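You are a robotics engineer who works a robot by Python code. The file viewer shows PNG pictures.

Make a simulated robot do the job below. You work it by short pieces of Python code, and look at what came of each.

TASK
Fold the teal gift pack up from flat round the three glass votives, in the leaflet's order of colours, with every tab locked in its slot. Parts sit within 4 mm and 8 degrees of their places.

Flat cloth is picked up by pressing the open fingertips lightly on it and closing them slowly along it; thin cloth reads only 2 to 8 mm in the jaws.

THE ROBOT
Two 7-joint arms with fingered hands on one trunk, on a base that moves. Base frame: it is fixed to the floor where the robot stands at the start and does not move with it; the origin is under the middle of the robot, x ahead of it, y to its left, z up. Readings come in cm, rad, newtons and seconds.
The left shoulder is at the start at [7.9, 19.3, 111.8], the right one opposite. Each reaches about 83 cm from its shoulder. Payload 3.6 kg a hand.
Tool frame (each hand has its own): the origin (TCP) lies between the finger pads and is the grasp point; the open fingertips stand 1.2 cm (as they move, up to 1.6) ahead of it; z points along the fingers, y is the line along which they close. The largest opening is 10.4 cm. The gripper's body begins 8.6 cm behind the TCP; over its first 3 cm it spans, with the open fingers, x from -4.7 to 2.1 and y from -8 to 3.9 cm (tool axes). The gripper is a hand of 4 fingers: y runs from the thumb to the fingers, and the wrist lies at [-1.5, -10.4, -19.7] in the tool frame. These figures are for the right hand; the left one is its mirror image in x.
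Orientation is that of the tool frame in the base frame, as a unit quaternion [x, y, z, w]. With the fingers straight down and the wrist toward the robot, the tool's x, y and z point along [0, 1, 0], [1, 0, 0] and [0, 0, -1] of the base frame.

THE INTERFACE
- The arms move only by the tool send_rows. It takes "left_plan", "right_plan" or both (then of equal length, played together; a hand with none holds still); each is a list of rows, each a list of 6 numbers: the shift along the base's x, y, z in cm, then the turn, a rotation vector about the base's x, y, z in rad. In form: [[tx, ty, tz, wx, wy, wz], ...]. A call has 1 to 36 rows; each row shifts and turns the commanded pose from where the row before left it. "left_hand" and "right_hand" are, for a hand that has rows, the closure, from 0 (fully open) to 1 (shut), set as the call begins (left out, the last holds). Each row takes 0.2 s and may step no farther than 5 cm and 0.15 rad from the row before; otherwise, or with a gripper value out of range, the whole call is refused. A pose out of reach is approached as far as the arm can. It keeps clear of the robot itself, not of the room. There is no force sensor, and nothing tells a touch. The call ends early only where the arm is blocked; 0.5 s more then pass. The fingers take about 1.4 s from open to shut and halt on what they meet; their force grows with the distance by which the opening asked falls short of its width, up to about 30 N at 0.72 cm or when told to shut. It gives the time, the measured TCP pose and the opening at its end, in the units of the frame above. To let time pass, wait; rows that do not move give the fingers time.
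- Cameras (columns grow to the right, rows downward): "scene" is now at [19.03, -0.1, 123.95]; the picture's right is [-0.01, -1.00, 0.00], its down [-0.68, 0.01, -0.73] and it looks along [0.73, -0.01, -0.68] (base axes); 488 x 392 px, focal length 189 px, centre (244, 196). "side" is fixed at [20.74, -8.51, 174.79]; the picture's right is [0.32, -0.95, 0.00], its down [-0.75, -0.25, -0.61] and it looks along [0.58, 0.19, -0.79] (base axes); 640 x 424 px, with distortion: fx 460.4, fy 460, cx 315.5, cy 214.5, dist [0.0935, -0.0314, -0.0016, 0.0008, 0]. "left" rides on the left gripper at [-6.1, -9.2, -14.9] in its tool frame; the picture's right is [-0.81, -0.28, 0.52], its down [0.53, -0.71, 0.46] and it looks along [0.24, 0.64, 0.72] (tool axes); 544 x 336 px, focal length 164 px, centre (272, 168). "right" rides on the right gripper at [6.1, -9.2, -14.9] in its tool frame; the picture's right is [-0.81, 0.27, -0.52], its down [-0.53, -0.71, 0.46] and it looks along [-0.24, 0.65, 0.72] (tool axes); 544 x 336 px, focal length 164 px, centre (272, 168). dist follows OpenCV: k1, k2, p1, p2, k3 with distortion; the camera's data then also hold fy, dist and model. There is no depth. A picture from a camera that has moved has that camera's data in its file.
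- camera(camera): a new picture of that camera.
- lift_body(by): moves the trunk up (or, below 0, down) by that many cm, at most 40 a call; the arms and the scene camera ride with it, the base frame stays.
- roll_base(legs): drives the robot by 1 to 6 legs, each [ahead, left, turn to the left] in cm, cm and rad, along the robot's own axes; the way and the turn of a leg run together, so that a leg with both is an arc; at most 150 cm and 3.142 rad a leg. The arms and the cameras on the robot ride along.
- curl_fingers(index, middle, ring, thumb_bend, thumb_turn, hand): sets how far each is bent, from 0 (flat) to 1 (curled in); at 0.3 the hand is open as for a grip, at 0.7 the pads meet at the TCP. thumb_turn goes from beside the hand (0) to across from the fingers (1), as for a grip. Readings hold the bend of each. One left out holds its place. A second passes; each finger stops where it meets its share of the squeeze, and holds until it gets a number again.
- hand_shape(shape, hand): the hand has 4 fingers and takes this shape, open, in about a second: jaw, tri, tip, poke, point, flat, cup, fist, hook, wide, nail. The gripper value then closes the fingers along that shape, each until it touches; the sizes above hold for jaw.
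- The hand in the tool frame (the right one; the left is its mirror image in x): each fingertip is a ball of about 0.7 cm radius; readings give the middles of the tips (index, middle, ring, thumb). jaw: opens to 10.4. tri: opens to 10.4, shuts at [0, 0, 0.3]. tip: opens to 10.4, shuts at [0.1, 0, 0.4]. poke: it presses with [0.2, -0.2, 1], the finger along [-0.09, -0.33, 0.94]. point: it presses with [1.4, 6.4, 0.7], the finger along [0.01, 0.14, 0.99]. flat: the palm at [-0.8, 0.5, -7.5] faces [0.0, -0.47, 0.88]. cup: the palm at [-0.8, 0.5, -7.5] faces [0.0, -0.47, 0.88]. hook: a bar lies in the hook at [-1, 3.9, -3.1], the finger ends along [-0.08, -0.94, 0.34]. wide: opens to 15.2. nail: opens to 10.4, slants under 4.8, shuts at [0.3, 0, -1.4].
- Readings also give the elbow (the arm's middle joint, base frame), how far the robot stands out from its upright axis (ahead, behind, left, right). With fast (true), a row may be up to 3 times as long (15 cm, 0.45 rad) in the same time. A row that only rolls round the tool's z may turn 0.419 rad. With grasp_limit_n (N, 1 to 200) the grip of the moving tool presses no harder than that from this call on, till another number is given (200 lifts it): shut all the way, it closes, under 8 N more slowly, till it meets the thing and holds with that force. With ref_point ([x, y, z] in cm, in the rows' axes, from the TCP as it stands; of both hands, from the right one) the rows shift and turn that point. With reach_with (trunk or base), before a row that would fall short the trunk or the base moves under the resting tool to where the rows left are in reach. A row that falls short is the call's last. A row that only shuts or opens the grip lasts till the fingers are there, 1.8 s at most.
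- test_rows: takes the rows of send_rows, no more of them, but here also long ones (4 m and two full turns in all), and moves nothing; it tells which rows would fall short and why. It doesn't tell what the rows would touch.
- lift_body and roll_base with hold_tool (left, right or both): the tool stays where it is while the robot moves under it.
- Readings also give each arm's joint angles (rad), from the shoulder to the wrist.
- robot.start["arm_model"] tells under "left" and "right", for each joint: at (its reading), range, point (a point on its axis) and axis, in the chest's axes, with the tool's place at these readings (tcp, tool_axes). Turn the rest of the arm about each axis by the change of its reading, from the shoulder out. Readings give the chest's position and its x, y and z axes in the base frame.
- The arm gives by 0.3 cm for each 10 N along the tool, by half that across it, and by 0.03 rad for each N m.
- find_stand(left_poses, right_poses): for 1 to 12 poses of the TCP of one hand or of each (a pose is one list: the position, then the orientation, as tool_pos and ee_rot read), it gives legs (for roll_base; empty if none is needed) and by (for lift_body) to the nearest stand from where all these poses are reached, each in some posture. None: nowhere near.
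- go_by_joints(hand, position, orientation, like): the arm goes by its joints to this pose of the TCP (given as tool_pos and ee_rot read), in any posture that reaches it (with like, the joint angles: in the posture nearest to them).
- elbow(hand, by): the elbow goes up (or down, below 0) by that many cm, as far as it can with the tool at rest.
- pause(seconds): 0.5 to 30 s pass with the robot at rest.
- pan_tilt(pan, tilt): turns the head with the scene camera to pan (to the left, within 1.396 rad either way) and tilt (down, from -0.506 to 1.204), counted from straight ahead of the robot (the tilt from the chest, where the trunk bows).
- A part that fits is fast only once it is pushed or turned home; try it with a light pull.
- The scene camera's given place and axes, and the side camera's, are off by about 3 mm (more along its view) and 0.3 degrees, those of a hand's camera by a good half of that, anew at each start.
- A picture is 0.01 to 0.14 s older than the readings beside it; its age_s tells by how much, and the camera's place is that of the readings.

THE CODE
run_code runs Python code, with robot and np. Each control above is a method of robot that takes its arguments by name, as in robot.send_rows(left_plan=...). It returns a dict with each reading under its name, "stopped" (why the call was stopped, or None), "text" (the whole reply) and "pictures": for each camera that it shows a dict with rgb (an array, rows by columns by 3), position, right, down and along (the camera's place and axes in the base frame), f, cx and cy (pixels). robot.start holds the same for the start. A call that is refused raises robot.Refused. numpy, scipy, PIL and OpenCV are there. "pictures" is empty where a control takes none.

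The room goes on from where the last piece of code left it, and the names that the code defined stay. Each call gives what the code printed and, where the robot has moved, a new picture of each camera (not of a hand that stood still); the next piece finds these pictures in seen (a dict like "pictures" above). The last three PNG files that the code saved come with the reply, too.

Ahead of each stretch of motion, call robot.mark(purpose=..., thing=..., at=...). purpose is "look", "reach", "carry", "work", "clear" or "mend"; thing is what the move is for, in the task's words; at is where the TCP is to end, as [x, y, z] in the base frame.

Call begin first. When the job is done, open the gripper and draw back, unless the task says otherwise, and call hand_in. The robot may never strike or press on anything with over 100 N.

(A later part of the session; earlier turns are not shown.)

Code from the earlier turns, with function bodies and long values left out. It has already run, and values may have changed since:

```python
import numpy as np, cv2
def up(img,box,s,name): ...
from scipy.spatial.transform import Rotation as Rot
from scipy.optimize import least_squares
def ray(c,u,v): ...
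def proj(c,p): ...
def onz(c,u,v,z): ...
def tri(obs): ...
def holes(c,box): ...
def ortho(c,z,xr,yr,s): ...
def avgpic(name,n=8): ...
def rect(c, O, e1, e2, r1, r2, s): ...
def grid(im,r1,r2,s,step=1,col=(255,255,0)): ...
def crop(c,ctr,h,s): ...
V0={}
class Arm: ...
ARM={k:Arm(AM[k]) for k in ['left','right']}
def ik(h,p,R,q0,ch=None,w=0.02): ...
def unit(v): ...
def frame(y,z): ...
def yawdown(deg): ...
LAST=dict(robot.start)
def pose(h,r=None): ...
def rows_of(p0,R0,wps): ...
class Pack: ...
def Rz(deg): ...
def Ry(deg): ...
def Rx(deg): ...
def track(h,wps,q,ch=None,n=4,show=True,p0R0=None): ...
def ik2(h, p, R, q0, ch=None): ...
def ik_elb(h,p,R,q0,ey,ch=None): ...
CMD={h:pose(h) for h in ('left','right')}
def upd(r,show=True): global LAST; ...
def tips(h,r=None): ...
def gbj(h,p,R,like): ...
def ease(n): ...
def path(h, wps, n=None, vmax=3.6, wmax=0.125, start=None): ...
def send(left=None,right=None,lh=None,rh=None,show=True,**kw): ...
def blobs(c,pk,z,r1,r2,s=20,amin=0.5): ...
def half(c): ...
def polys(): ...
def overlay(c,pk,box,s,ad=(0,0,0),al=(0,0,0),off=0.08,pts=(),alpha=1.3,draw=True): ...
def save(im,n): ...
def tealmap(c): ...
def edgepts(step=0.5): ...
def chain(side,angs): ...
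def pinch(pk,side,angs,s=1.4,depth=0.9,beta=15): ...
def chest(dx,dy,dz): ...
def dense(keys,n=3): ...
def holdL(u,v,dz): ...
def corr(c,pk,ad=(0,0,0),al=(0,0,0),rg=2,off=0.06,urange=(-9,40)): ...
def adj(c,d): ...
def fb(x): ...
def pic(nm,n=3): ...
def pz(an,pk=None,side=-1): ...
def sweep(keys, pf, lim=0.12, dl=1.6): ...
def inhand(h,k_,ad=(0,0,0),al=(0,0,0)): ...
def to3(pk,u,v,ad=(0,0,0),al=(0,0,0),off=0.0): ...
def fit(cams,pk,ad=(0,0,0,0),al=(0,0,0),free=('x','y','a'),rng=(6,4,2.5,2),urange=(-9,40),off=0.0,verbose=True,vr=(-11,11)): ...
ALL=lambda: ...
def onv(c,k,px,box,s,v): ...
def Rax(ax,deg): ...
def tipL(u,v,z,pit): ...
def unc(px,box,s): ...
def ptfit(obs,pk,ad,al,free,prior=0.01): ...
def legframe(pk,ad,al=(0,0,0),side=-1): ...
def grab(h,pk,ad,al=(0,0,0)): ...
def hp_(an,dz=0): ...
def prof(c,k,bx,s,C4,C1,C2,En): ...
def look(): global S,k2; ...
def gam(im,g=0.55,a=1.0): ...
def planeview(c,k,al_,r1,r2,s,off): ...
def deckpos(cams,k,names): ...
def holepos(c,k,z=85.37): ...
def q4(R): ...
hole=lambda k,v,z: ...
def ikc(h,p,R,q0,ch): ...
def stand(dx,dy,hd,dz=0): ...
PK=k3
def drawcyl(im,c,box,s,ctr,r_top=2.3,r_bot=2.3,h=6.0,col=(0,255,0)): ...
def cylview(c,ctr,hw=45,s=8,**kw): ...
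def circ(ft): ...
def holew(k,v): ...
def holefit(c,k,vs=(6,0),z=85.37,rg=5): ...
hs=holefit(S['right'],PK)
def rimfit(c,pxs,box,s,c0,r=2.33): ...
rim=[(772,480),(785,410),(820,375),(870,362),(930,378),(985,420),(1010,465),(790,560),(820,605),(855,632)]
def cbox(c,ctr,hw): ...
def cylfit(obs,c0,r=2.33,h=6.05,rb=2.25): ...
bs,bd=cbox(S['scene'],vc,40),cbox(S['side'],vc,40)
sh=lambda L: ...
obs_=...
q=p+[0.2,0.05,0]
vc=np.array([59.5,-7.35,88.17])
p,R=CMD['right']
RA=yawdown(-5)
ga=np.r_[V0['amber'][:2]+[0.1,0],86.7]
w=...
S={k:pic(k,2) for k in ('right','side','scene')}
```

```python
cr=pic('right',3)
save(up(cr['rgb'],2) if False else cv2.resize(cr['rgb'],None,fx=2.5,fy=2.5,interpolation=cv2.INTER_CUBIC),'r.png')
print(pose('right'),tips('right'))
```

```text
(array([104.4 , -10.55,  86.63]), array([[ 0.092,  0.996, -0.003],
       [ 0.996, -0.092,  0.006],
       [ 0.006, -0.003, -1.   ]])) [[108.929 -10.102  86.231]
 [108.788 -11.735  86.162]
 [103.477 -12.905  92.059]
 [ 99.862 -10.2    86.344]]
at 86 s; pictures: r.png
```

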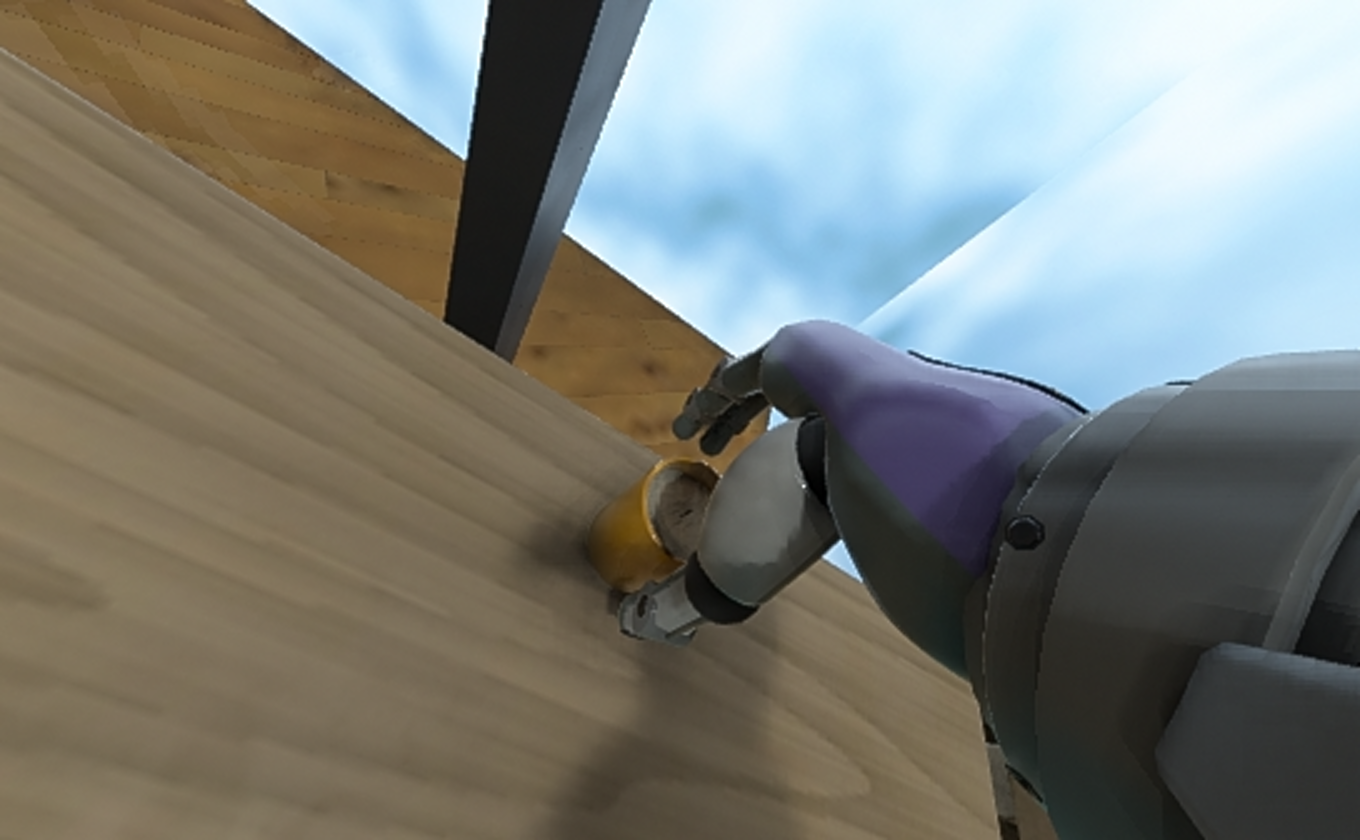

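```python
p,R=CMD['right']
pg=np.array([104.05,-10.5,86.45])
robot.mark(purpose='reach',thing='amber votive',at=pg.tolist())
send(right=[(pg,R)],show=False)
r=send(right=[(pg,R)],rh=1.0,grasp_limit_n=25)
print(tips('right').round(2))
c1=pic('right',3)
pu=pg+[-1.5,0,9.5]
robot.mark(purpose='carry',thing='amber votive',at=pu.tolist())
send(right=path('right',[(pg+[0,0,3],R),(pu,R)],vmax=2.5))
print(tips('right').round(2))
c2=pic('right',3)
save(np.hstack([cylview(c1,[104.0,-10.5,88.0]),cylview(c2,pu+[0,0,1.55])]),'r.png')
```

```text
left [65.89 51.11 98.1 ] err [ 0.27  0.21 -0.15] [-0.     0.002  0.   ] w 9.6 q [0.86, 1.855, -0.56, 2.157, 2.34, -0.99, -1.239]
right [104.21 -10.48  86.48] err [0.16 0.02 0.03] [ 0.006  0.003 -0.005] w 4.21 q [1.456, 0.476, -0.525, 0.897, 0.597, -1.087, 0.176]
[[106.46  -9.8   86.1 ]
 [106.72 -11.65  86.05]
 [103.29 -12.84  91.91]
 [100.68 -10.18  86.23]]
left [65.9  51.1  98.09] err [ 0.28  0.2  -0.16] [-0.     0.002  0.   ] w 9.6 q [0.86, 1.855, -0.56, 2.157, 2.34, -0.99, -1.239]
right [102.69 -10.54  95.87] err [ 0.14 -0.04 -0.08] [ 0.004  0.001 -0.005] w 3.33 q [1.525, 0.546, -0.49, 1.121, 0.62, -1.346, 0.23]
[[104.94  -9.86  95.49]
 [104.8  -11.67  95.56]
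 [101.99 -13.02 102.52]
 [ 99.53 -10.24  95.63]]
at 90 s; pictures: scene, right, side, r.png
```

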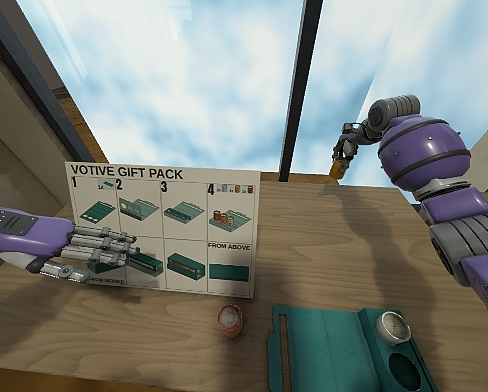

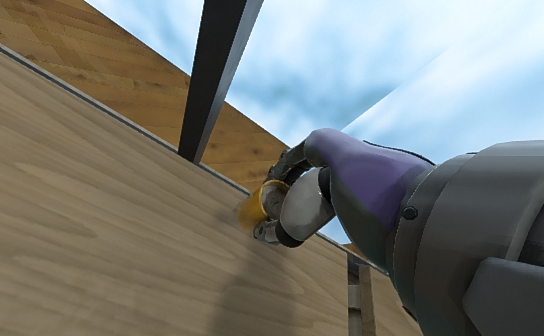

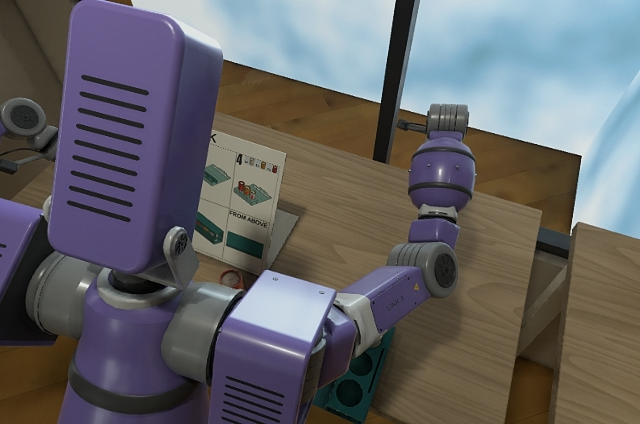

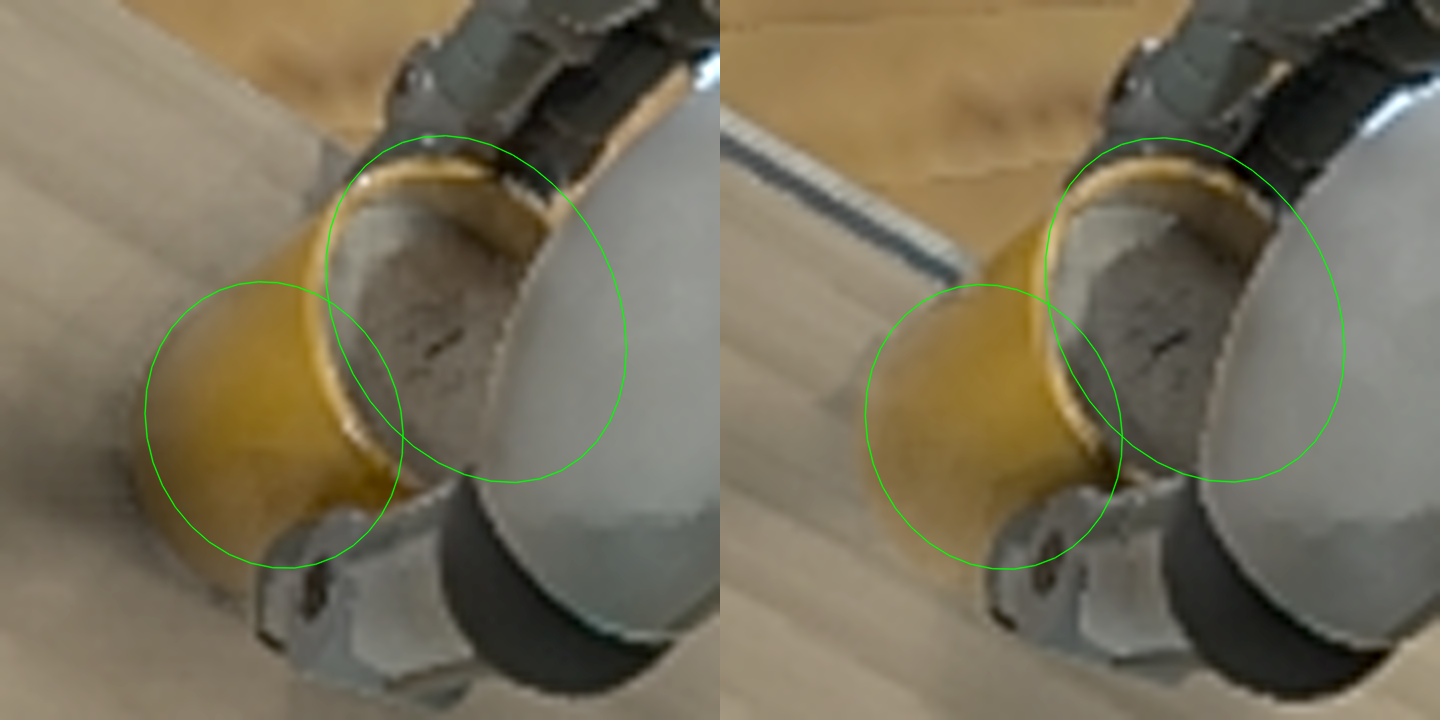

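```python
print(robot.start['chest position'],robot.start['chest axes'],ARM['left'].rng.round(2).tolist())
def chest_now():
    return (np.array(LAST['chest position'],float),np.array(LAST['chest axes'],float).T)
b=LAST['robot x, y, heading'];CHn=chest_now()
CREL6=(Rz(-np.degrees(b[2]))@(CHn[0]-[b[0],b[1],0]),Rz(-np.degrees(b[2]))@CHn[1])
CREL0=(np.array(robot.start['chest position'],float),np.array(robot.start['chest axes'],float).T)
def st(x,y,hd,rel=CREL6): return (np.array([x,y,0])+Rz(hd)@rel[0],Rz(hd)@rel[1])
def lidp(t,beta=12): return pinch(PK,1,(t,t,t),1.6,0.75,beta)
def evalstand(ch,beta=12,show=False,q0=[0.1,0.35,-0.3,2.3,2.7,1.1,0.8]):
    q,e=ikc('left',*lidp(0,beta),np.array(q0),ch);em=e;mg=9;Q=[]
    for t in np.arange(0,90.1,5):
        q,e=ik2('left',*lidp(t,beta),q,ch);em=max(em,e);Q.append(q)
        m=np.minimum(q-ARM['left'].rng[:,0],ARM['left'].rng[:,1]-q);mg=min(mg,m.min())
        if show and t%10==0: print(t,q.round(2),round(e,2),'elbow',(ch[0]+ch[1]@ARM['left'].fk(q)[2][3]).round(0))
    return round(em,2),round(mg,2),np.abs(np.diff(Q,axis=0)).max().round(2)
for rel,nm in ((CREL6,'+6'),(CREL0,'0')):
  for x,y,hd in [(0,-10,-8),(-4,-10,-8),(4,-10,-8),(0,-5,-5),(0,-15,-5),(-4,-5,0),(0,-10,0),(-8,-10,-5)]:
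    print(nm,(x,y,hd),evalstand(st(x,y,hd,rel)))
evalstand(st(0,-10,-8),show=True)
```

```text
[6.18, -0.06, 112.78] [[0.8515, 0.0, -0.5243], [0.0, 1.0, 0.0], [0.5243, 0.0, 0.8515]] [[-1.15, 2.97], [-0.4, 2.57], [-2.57, 2.57], [0.03, 2.51], [-2.86, 2.86], [-2.01, 2.01], [-3.0, 3.0]]
+6 (0, -10, -8) (np.float64(0.1), np.float64(0.07), np.float64(0.59))
+6 (-4, -10, -8) (np.float64(1.14), np.float64(0.0), np.float64(0.71))
+6 (4, -10, -8) (np.float64(0.0), np.float64(0.14), np.float64(0.47))
+6 (0, -5, -5) (np.float64(0.0), np.float64(0.12), np.float64(0.32))
+6 (0, -15, -5) (np.float64(0.21), np.float64(0.05), np.float64(0.74))
+6 (-4, -5, 0) (np.float64(0.49), np.float64(0.03), np.float64(0.29))
+6 (0, -10, 0) (np.float64(0.7), np.float64(0.01), np.float64(0.56))
+6 (-8, -10, -5) (np.float64(2.14), np.float64(0.0), np.float64(0.6))
0 (0, -10, -8) (np.float64(1.4), np.float64(0.0), np.float64(0.89))
0 (-4, -10, -8) (np.float64(2.41), np.float64(0.0), np.float64(0.89))
0 (4, -10, -8) (np.float64(2.99), np.float64(0.0), np.float64(0.94))
0 (0, -5, -5) (np.float64(0.47), np.float64(0.04), np.float64(0.33))
0 (0, -15, -5) (np.float64(1.17), np.float64(0.0), np.float64(2.27))
0 (-4, -5, 0) (np.float64(1.04), np.float64(0.0), np.float64(0.33))
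0 (0, -10, 0) (np.float64(1.88), np.float64(0.0), np.float64(0.71))
0 (-8, -10, -5) (np.float64(3.14), np.float64(0.0), np.float64(0.31))
0.0 [ 0.23  0.98 -0.58  2.27  2.79  1.15  1.44] 0.0 elbow [11. 33. 99.]
10.0 [ 0.05  0.34 -0.23  2.29  2.4   1.16  0.51] 0.0 elbow [ 1. 19. 90.]
20.0 [ 0.07  0.22 -0.32  2.21  1.9   1.15  0.26] 0.0 elbow [ 1. 15. 88.]
30.0 [ 0.1   0.23 -0.4   2.09  1.48  1.16  0.1 ] 0.0 elbow [ 2. 15. 88.]
40.0 [ 0.13  0.28 -0.44  1.99  1.14  1.14 -0.08] 0.0 elbow [ 3. 16. 88.]
50.0 [ 0.14  0.37 -0.47  1.95  0.88  1.05 -0.31] 0.0 elbow [ 4. 19. 89.]
60.0 [ 0.16  0.49 -0.49  1.97  0.73  0.88 -0.61] 0.0 elbow [ 5. 22. 90.]
70.0 [ 0.16  0.59 -0.49  2.06  0.65  0.58 -0.94] 0.0 elbow [ 6. 25. 92.]
80.0 [ 0.11  0.55 -0.4   2.18  0.42  0.12 -1.13] 0.0 elbow [ 5. 24. 91.]
90.0 [ 0.19  0.57 -0.49  2.29 -0.03 -0.35 -1.08] 0.0 elbow [ 7. 24. 91.]
at 90 s; pictures: none, as the robot has not moved
```

```python
import time
def ikm(h,p,R,q0,ch,wq=0.01):
    c,Rc=ch;A_=ARM[h];pc=Rc.T@(p-c);Rt=Rc.T@R;lo,hi=A_.rng[:,0],A_.rng[:,1]
    def f(q):
        pp_,RR_,pts=A_.fk(q);m=np.minimum(q-lo,hi-q)
        return np.r_[3*(pp_-pc),60*Rot.from_matrix(RR_@Rt.T).as_rotvec(),wq*(q-q0),0.05*max(0,26-abs(pts[3][1])),1.0*np.maximum(0,0.45-m)]
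    r=least_squares(f,q0,max_nfev=25);q=r.x
    return q,np.linalg.norm(r.fun[:6])/3,np.minimum(q-lo,hi-q).min(),abs(A_.fk(q)[2][3][1])
def ev2(ch,beta=12,show=False):
    q=np.array([0.1,0.5,-0.3,2.2,2.6,1.1,0.8]);res=[]
    for t in (0,8,20,35,50,65,80,90):
        q,e,m,ey=ikm('left',*lidp(t,beta),q,ch);res.append((e,m,ey))
        if show: print(t,q.round(2),round(e,2),'ey',round(ey),'elbow',(ch[0]+ch[1]@ARM['left'].fk(q)[2][3]).round(0))
    res=np.array(res);return res[:,0].max().round(2),res[:,1].min().round(2),res[:,2].min().round(0)
t0=time.time();out=[]
for x in (-6,0,6):
  for y in (-14,-7,0):
    for hd in (-18,-8,2):
        out.append(((x,y,hd),ev2(st(x,y,hd))))
for o in sorted(out,key=lambda o:-o[1][1])[:14]: print(o[0],[float(v) for v in o[1]])
print(time.time()-t0)
```

```text
(0, 0, -8) [0.01, 0.24, 25.0]
(6, 0, 2) [0.0, 0.24, 24.0]
(0, 0, -18) [0.0, 0.2, 26.0]
(6, -7, 2) [0.0, 0.19, 26.0]
(6, 0, -8) [0.0, 0.17, 25.0]
(0, -7, -18) [0.04, 0.16, 32.0]
(0, -14, -18) [0.01, 0.15, 37.0]
(6, -7, -8) [0.0, 0.13, 26.0]
(-6, 0, 2) [0.0, 0.12, 23.0]
(6, -14, 2) [0.01, 0.12, 35.0]
(-6, 0, -8) [0.04, 0.11, 26.0]
(6, 0, -18) [0.0, 0.11, 25.0]
(0, -7, -8) [0.07, 0.1, 32.0]
(6, -14, -8) [0.02, 0.1, 36.0]
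10.911356449127197
at 90 s; pictures: none, as the robot has not moved
```

```python
out=[]
for x in (-2,3,8):
  for y in (-3,3,9):
    for hd in (-14,-7,0):
        out.append(((x,y,hd),ev2(st(x,y,hd))))
for o in sorted(out,key=lambda o:-o[1][1])[:14]: print(o[0],[float(v) for v in o[1]])
ev2(st(3,3,-7),show=True)
for be in (6,12,20): print(be,ev2(st(3,3,-7),be))
ch=st(3,3,-7)
for nm,p_,R_ in [('amber',holew(PK,0)+[0,0,1.4],yawdown(85)),('amber',holew(PK,0)+[0,0,1.4],yawdown(60)),('amberhi',holew(PK,0)+[0,0,10],yawdown(85))]:
    print(nm,[np.round(x,2) for x in ikm('right',p_,R_,np.array([0.8,1.0,-0.5,1.6,1.2,-1,-0.5]),ch)])
for nm,p_,R_ in [('red',[61.26,23.9,86.5],yawdown(-80)),('red',[61.26,23.9,86.5],yawdown(-40)),('redpl',holew(PK,6)+[0,0,1.4],yawdown(-80))]:
    print(nm,[np.round(x,2) for x in ikm('left',np.array(p_),R_,np.array([0.86,1.86,-0.56,2.16,2.34,-0.99,-1.24]),ch)])
```

```text
(3, 3, 0) [0.0, 0.29, 22.0]
(-2, 3, -7) [0.06, 0.27, 24.0]
(3, 3, -7) [0.01, 0.26, 22.0]
(-2, 3, 0) [0.0, 0.25, 22.0]
(-2, 9, -14) [0.01, 0.23, 21.0]
(-2, 9, -7) [0.0, 0.23, 19.0]
(-2, 9, 0) [0.0, 0.22, 17.0]
(3, 9, -14) [0.02, 0.22, 20.0]
(3, -3, -7) [0.0, 0.2, 26.0]
(3, -3, 0) [0.0, 0.2, 26.0]
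(3, 9, -7) [0.02, 0.2, 19.0]
(8, 3, 0) [0.0, 0.2, 23.0]
(8, 3, -7) [0.0, 0.19, 23.0]
(8, -3, 0) [0.0, 0.16, 26.0]
0 [ 0.25  0.42 -0.68  2.25  2.51  1.32  1.06] 0.0 ey 30 elbow [ 9. 33. 89.]
8 [ 0.3   0.3  -0.77  2.2   2.2   1.52  0.74] 0.0 ey 26 elbow [10. 29. 87.]
20 [ 0.38  0.21 -0.9   2.04  1.77  1.66  0.31] 0.0 ey 23 elbow [12. 26. 87.]
35 [ 0.47  0.21 -1.02  1.85  1.34  1.65 -0.21] 0.0 ey 23 elbow [14. 25. 87.]
50 [ 0.52  0.31 -1.09  1.79  1.08  1.41 -0.74] 0.0 ey 26 elbow [16. 28. 87.]
65 [ 0.53  0.43 -1.09  1.91  1.06  0.94 -1.35] 0.0 ey 30 elbow [16. 32. 88.]
80 [ 0.15  0.13 -0.62  2.09  0.42 -0.02 -1.53] 0.01 ey 22 elbow [ 5. 25. 87.]
90 [ 0.41  0.29 -0.9   2.15 -0.54 -0.59 -0.8 ] 0.0 ey 26 elbow [13. 28. 87.]
6 (np.float64(0.03), np.float64(0.22), np.float64(23.0))
12 (np.float64(0.01), np.float64(0.26), np.float64(22.0))
20 (np.float64(0.01), np.float64(0.31), np.float64(22.0))
amber [array([ 1.32,  0.43, -0.78,  1.51,  1.35, -1.46, -0.86]), np.float64(0.0), np.float64(0.55), np.float64(30.3)]
amber [array([ 1.22,  0.49, -0.76,  1.73,  1.1 , -1.32, -0.35]), np.float64(0.0), np.float64(0.69), np.float64(32.2)]
amberhi [array([ 1.48,  0.45, -0.77,  1.57,  1.46, -1.56, -0.72]), np.float64(0.0), np.float64(0.45), np.float64(30.91)]
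red [array([ 1.44,  0.91, -0.94,  1.27,  1.77, -1.26, -1.12]), np.float64(0.0), np.float64(0.74), np.float64(42.49)]
red [array([ 1.2 ,  1.03, -0.77,  1.66,  1.27, -0.99, -0.15]), np.float64(0.0), np.float64(0.85), np.float64(44.94)]
redpl [array([ 1.2 ,  0.38, -0.87,  1.87,  0.99, -1.36, -0.22]), np.float64(0.0), np.float64(0.64), np.float64(28.82)]
at 90 s; pictures: none, as the robot has not moved
```

```python
b=LAST['robot x, y, heading'];th=np.radians(-5)-b[2]
d=Rz(-np.degrees(th/2+b[2]))@np.array([1-b[0],0-b[1],0])
print(d,th)
robot.mark(purpose='carry',thing='amber votive',at=[53.5,-6.9,86.6])
r=robot.roll_base(legs=[[float(d[0]),float(d[1]),float(th)]]);upd(r,False)
for h in ('left','right'): CMD[h]=pose(h);print(h,CMD[h][0],LAST[h+'_joint angles'],LAST[h+'_gripper_width'])
CH=chest_now();print(LAST['robot x, y, heading'],CH[0],r['stopped'])
c2=pic('right',3);p,R=pose('right')
print(((tips('right')-p)@R).round(2))
save(cylview(c2,p+[-0.3,0,1.55]),'r.png')
```

```text
[-30.936 -22.343   0.   ] -0.09026646259971648
left [36.63 27.1  98.3 ] [0.86, 1.855, -0.56, 2.157, 2.34, -0.99, -1.239] 9.6
right [ 67.4  -37.57  95.92] [1.525, 0.546, -0.49, 1.119, 0.62, -1.346, 0.23] 3.33
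[0.91, 0.1, -0.089] [  6.09  -0.3  118.73] None
[[ 0.88  2.18  0.38]
 [-0.96  2.31  0.31]
 [-2.51 -0.48 -6.66]
 [ 0.01 -3.17  0.25]]
at 93 s; pictures: scene, right, left, side, r.png
```

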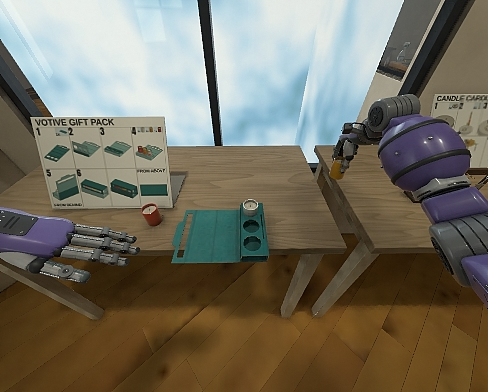

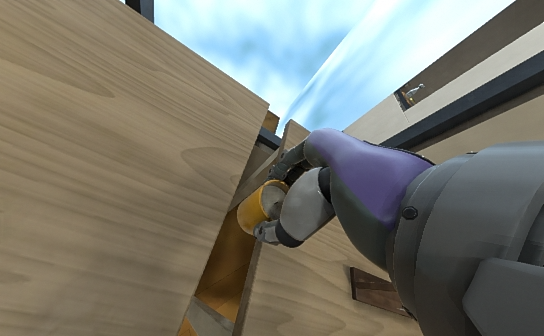

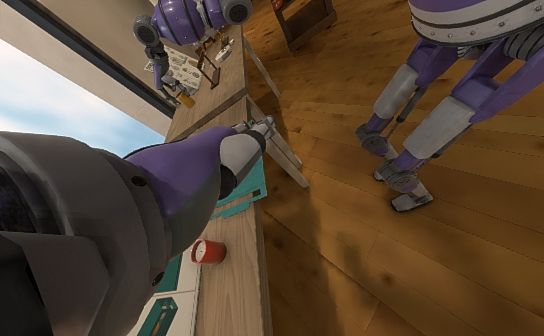

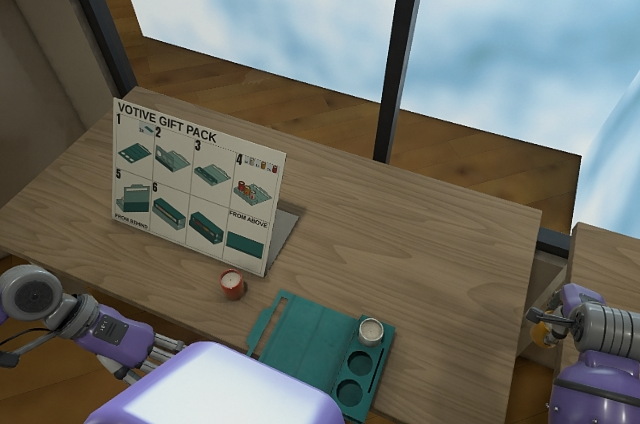

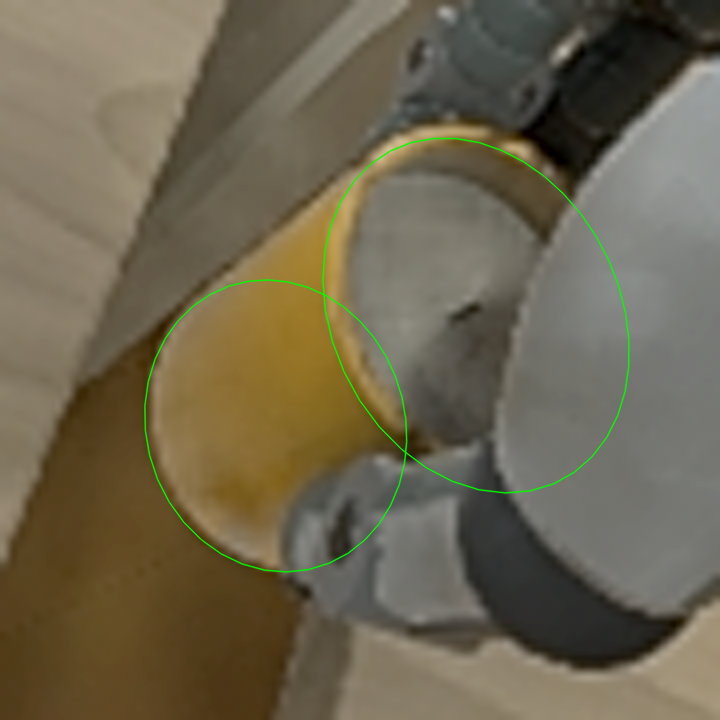

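```python
RP2=yawdown(85.25);H0=np.array([53.52,-6.90,85.37])
ph=H0+[0,0,7.3]+0.4*RP2[:,1]
RL=yawdown(-75);plh=np.array([61.26,23.91,92.3])
wr=path('right',[(np.array([56.5,-16.0,95.5]),yawdown(62)),(ph,RP2)])
wl=path('left',[(np.array([57.5,24.4,96.0]),yawdown(-77)),(plh,RL)],n=len(wr))
t=robot.test_rows(right_plan=rows_of(*CMD['right'],wr),left_plan=rows_of(*CMD['left'],wl));print(len(wr),t['text'][:400])
```

```text
17 every row is in reach
left fingertips at the last pose, as now bent (base frame): [[62.7, 14.3, 94.7], [65.2, 13.9, 94.2], [67.1, 15.4, 94.7], [59.0, 17.4, 97.0]]
right fingertips at the last pose, as now bent (base frame): [[53.0, -4.3, 92.3], [54.8, -4.3, 92.4], [56.2, -7.3, 99.3], [53.4, -9.7, 92.4]]
at 93 s; pictures: scene, side
```

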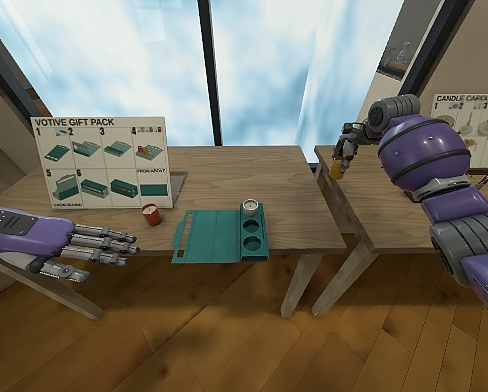

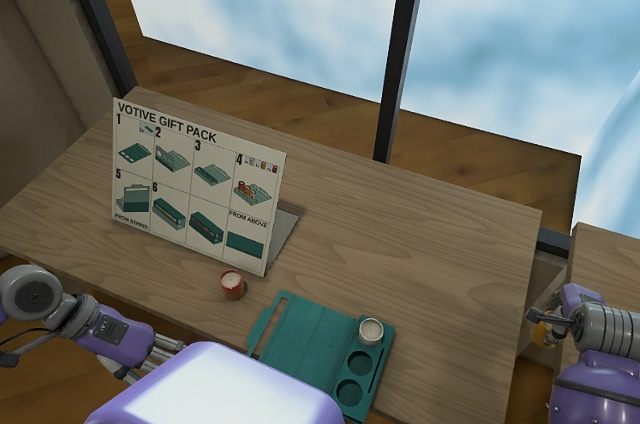

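```python
ph=H0+[0,0,6.1]+0.4*RP2[:,1]
robot.mark(purpose='carry',thing='amber votive',at=[53.5,-6.5,86.6])
upd(robot.hand_shape(shape='tri',hand='left'),False)
wr=path('right',[(np.array([54.5,-14.0,94.5]),yawdown(66)),(ph,RP2)])
wl=path('left',[(np.array([57.5,24.4,96.0]),yawdown(-77)),(plh,RL)],n=len(wr))
send(left=wl,right=wr,lh=0.22,grasp_limit_n=25)
cr=pic('right',4);cs=pic('scene',4);cl=pic('left',4);cd=pic('side',3)
p,R=pose('right');top=p+R@[0.0,-0.42,-1.55]
print(((tips('right')-p)@R).round(2),top.round(2))
holefit(cr,PK,(6,));holefit(cs,PK,(6,))
save(np.hstack([cylview(cr,top),cylview(cs,top,hw=30,s=12)]),'r.png')
save(np.hstack([cylview(cl,V0['red']+[0,0,0.05]),cylview(cs,V0['red']+[0,0,0.05],hw=30,s=12)]),'l.png')
```

```text
left [61.45 23.9  92.21] err [ 0.19 -0.01 -0.09] [ 0.002  0.002 -0.003] w 8.2 q [1.428, 0.761, -0.572, 1.169, 1.513, -1.536, -1.054]
right [53.66 -6.5  91.43] err [ 0.11  0.   -0.04] [ 0.     0.    -0.003] w 3.31 q [1.386, 0.325, -0.688, 1.457, 1.295, -1.567, -0.803]
[[ 0.88  2.18  0.38]
 [-0.93  2.32  0.34]
 [-2.52 -0.4  -6.6 ]
 [ 0.01 -3.17  0.25]] [53.62 -6.92 92.98]
hole 6 [47.49 -6.49] r 2.47 n 55 model [47.41 -6.34]
hole 6 [47.57 -6.39] r 2.5 n 53 model [47.41 -6.34]
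at 98 s; pictures: scene, right, left, side, r.png, l.png
```

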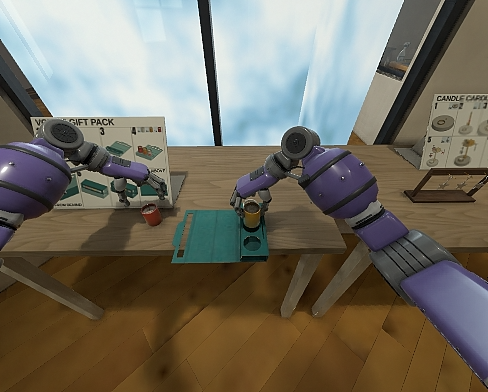

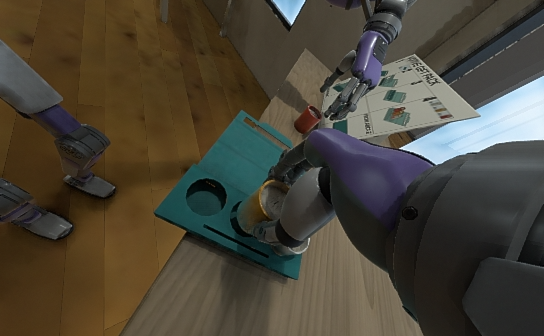

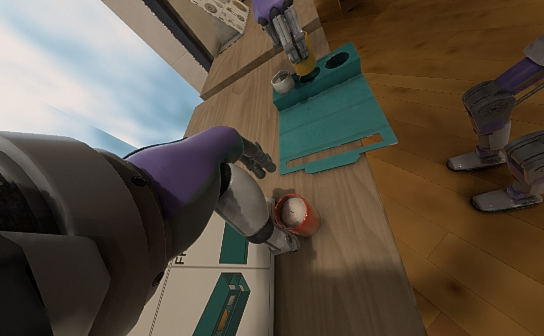

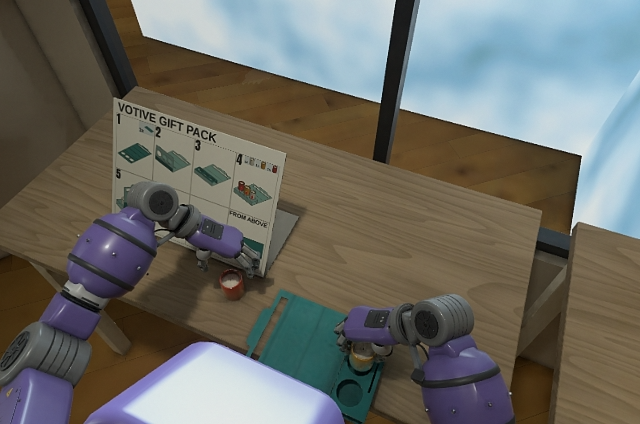

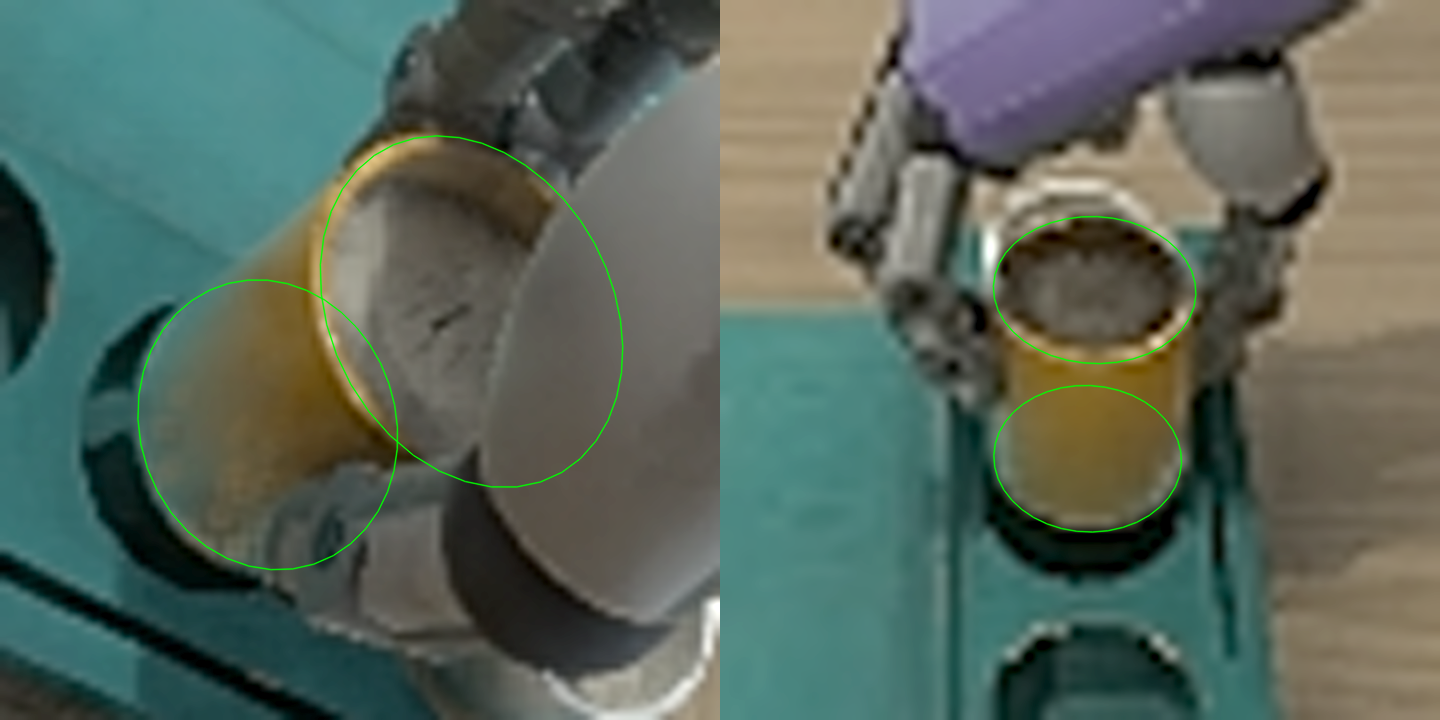

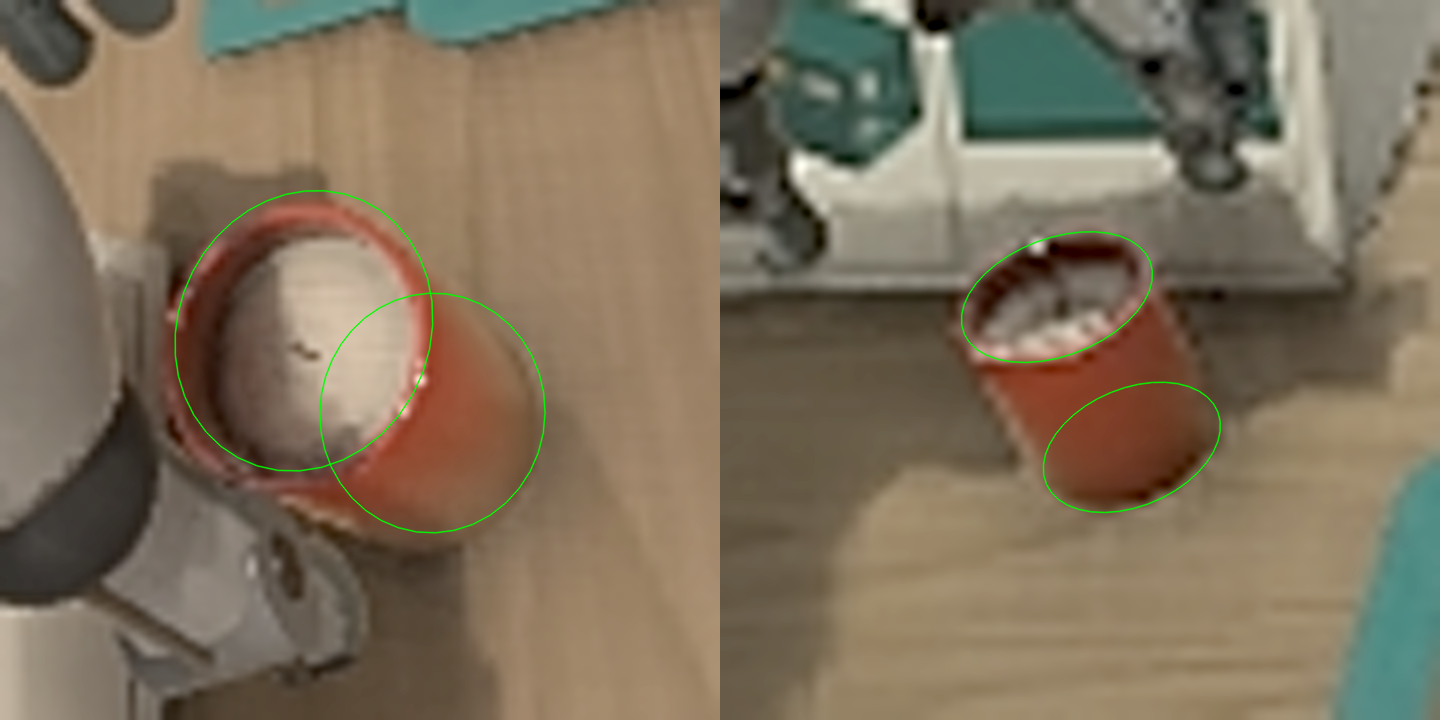

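```python
pa=np.array([53.50,-6.55,89.1])
pr=np.array([61.27,24.15,86.55])+0.2*RL[:,1]+[-0.1,0,0]
robot.mark(purpose='carry',thing='amber votive',at=[53.5,-6.55,86.55])
wl=path('left',[(pr,RL)],n=5);wr=path('right',[(pa,RP2)],n=5)
send(left=wl,right=wr)
cr=pic('right',4);cs=pic('scene',4);cl=pic('left',4)
p,R=pose('right');top=p+R@[0.1,-0.42,-1.6]
print(((tips('right')-p)@R).round(2),top.round(2))
holefit(cr,PK,(6,));holefit(cs,PK,(6,))
save(np.hstack([cylview(cr,top),cylview(cs,top,hw=30,s=12)]),'r.png')
VR=np.array([61.27,24.15,88.05])
save(np.hstack([cylview(cl,VR),cylview(cs,VR,hw=30,s=12)]),'l.png')
```

```text
left [61.38 23.95 86.65] err [ 0.16 -0.01  0.1 ] [ 0.002  0.002 -0.003] w 8.2 q [1.342, 0.73, -0.574, 1.103, 1.491, -1.449, -1.152]
right [53.61 -6.45 89.23] err [0.11 0.1  0.13] [ 0.002 -0.    -0.005] w 3.31 q [1.349, 0.325, -0.696, 1.438, 1.278, -1.531, -0.84]
[[ 0.88  2.18  0.38]
 [-0.75  2.18  0.32]
 [-2.52 -0.4  -6.6 ]
 [ 0.01 -3.17  0.25]] [53.47 -6.86 90.83]
hole 6 [47.74 -6.48] r 2.48 n 52 model [47.41 -6.34]
hole 6 [47.51 -6.43] r 2.49 n 58 model [47.41 -6.34]
at 100 s; pictures: scene, right, left, side, r.png, l.png
```

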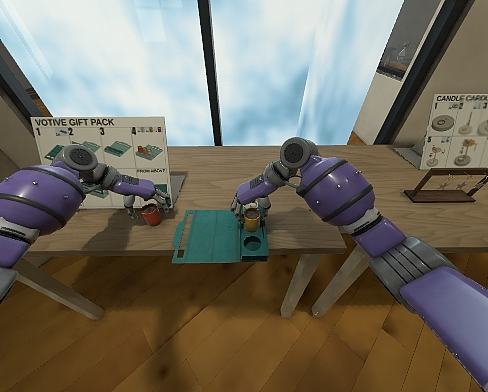

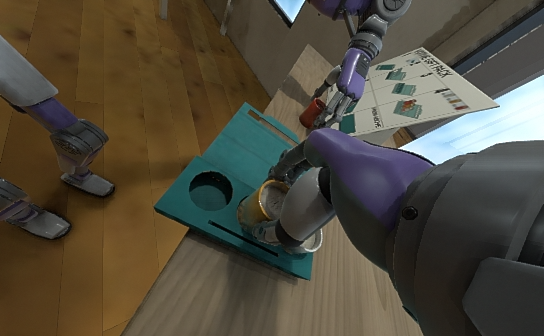

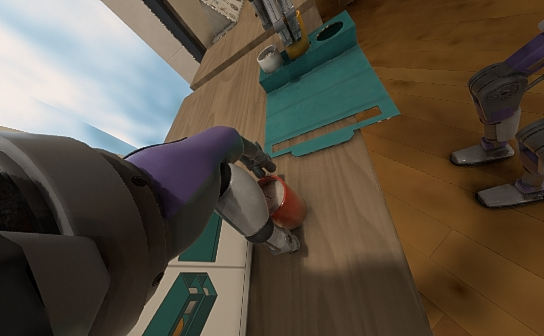

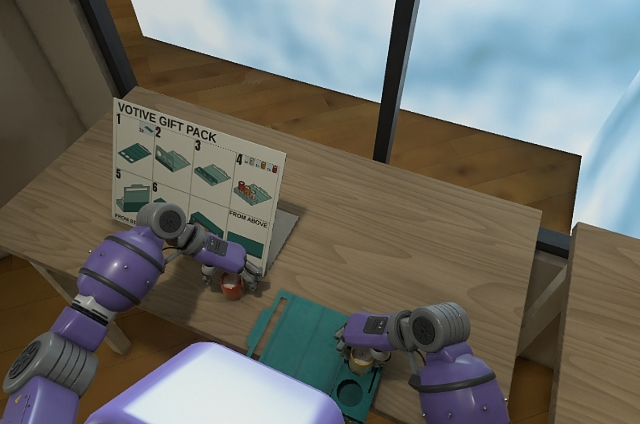

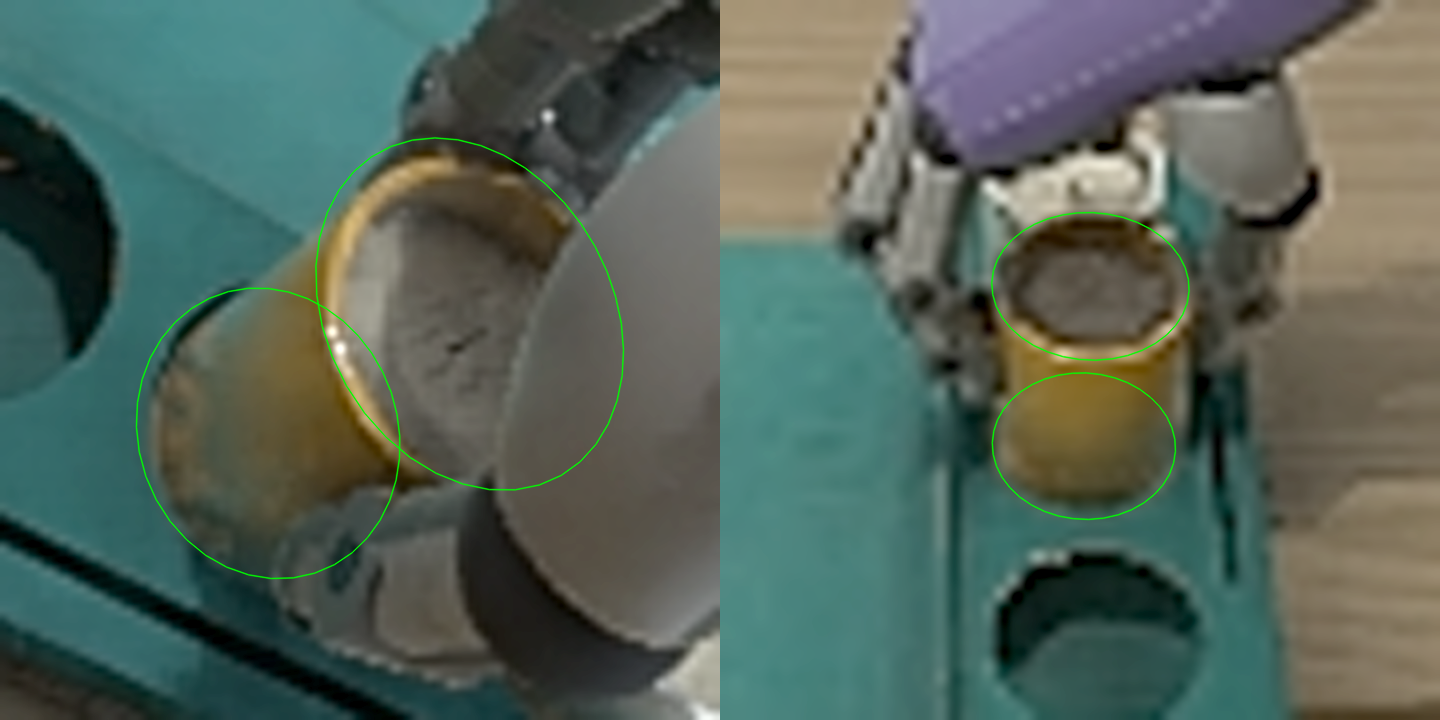

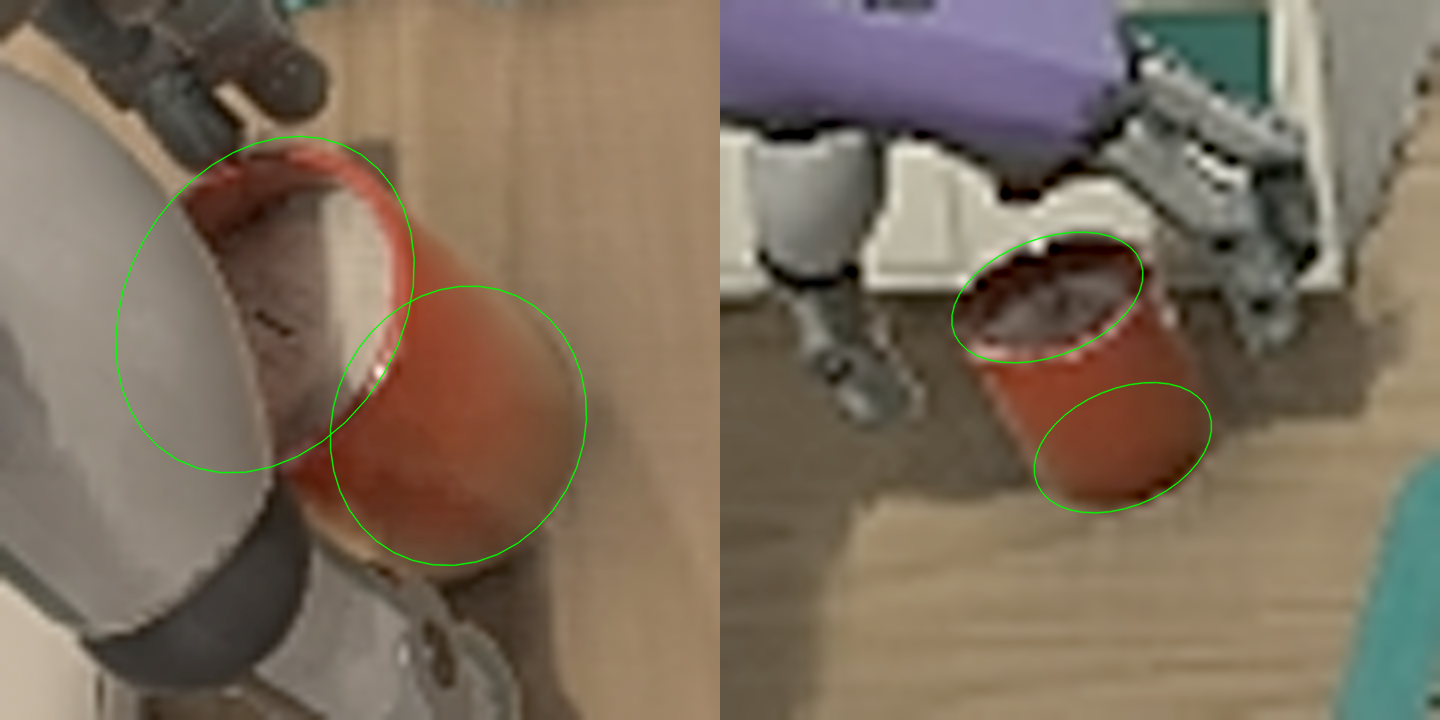

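```python
cd=pic('side',4)
def zoom(c,P_,hw,s,g=0.75):
    q=proj(half(c),np.array(P_,float));x0=int(np.clip(q[0]-hw,0,c['rgb'].shape[1]-2*hw));y0=int(np.clip(q[1]-hw,0,c['rgb'].shape[0]-2*hw))
    return gam(cv2.resize(c['rgb'][y0:y0+2*hw,x0:x0+2*hw],None,fx=s,fy=s,interpolation=cv2.INTER_CUBIC),g,1.1),np.array([x0,y0,x0+2*hw,y0+2*hw])
ims=[zoom(c,H0,hw,s)[0] for c,hw,s in ((cr,32,10),(cl,20,16),(cd,32,10))]
save(np.hstack(ims),'r.png')
```

```text
at 100 s; pictures: r.png
```

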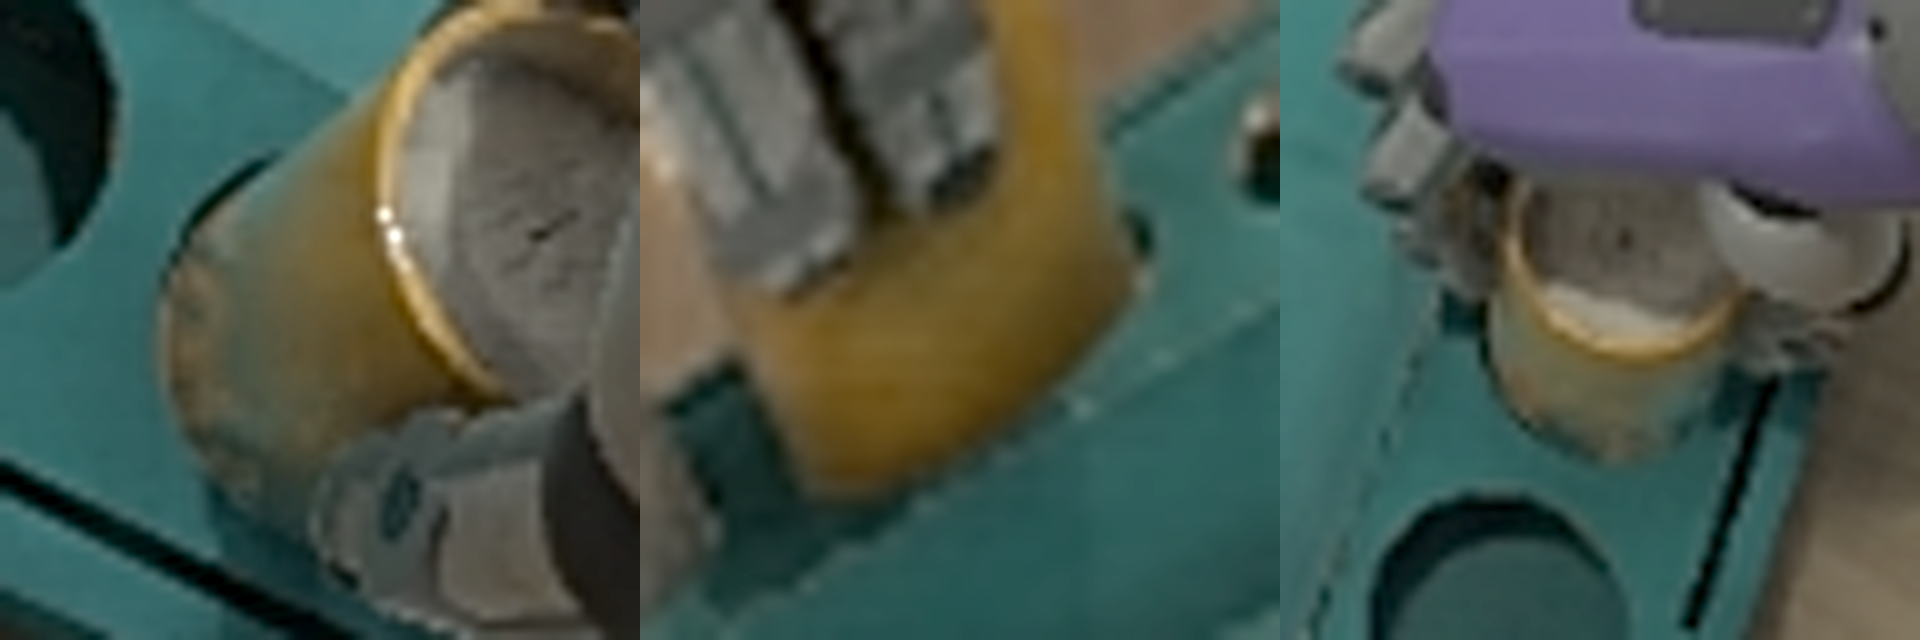

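```python
pb=np.array([53.56,-6.45,86.55])
send(right=path('right',[(pb,RP2)],n=4))
cr=pic('right',3);p,R=pose('right');print(((tips('right')-p)@R).round(2))
robot.mark(purpose='reach',thing='red votive',at=pr.tolist())
send(left=[CMD['left']],right=[CMD['right']],lh=1.0,rh=0.3,grasp_limit_n=25)
cr2=pic('right',3);cs=pic('scene',4);cl=pic('left',4)
TA=np.array([53.52,-6.92,88.17])
save(np.hstack([cylview(cr,TA,hw=40),cylview(cr2,TA,hw=40),cylview(cs,TA,hw=32,s=10)]),'r.png')
p,R=pose('left');print(((tips('left')-p)@R).round(2))
save(np.hstack([cylview(cl,VR),cylview(cs,VR,hw=30,s=12)]),'l.png')
```

```text
left [61.38 23.95 86.67] err [ 0.16 -0.01  0.12] [ 0.002  0.002 -0.003] w 8.2 q [1.342, 0.73, -0.574, 1.103, 1.491, -1.449, -1.152]
right [53.85 -6.45 86.73] err [0.29 0.   0.18] [ 0.002 -0.    -0.005] w 3.24 q [1.318, 0.318, -0.71, 1.4, 1.258, -1.489, -0.883]
[[ 0.88  2.18  0.38]
 [-0.76  2.25  0.31]
 [-2.52 -0.4  -6.6 ]
 [ 0.01 -3.17  0.25]]
left [61.37 23.97 86.65] err [0.15 0.01 0.1 ] [ 0.002  0.002 -0.003] w 3.97 q [1.342, 0.73, -0.574, 1.103, 1.491, -1.449, -1.152]
right [53.74 -6.48 86.6 ] err [ 0.18 -0.03  0.05] [ 0.     0.    -0.005] w 7.47 q [1.316, 0.318, -0.71, 1.4, 1.258, -1.489, -0.885]
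[[-0.86  2.58  0.42]
 [ 0.88  2.61  0.4 ]
 [ 2.49 -0.69 -5.72]
 [ 0.02 -2.9   0.31]]
at 103 s; pictures: scene, right, left, side, r.png, l.png
```

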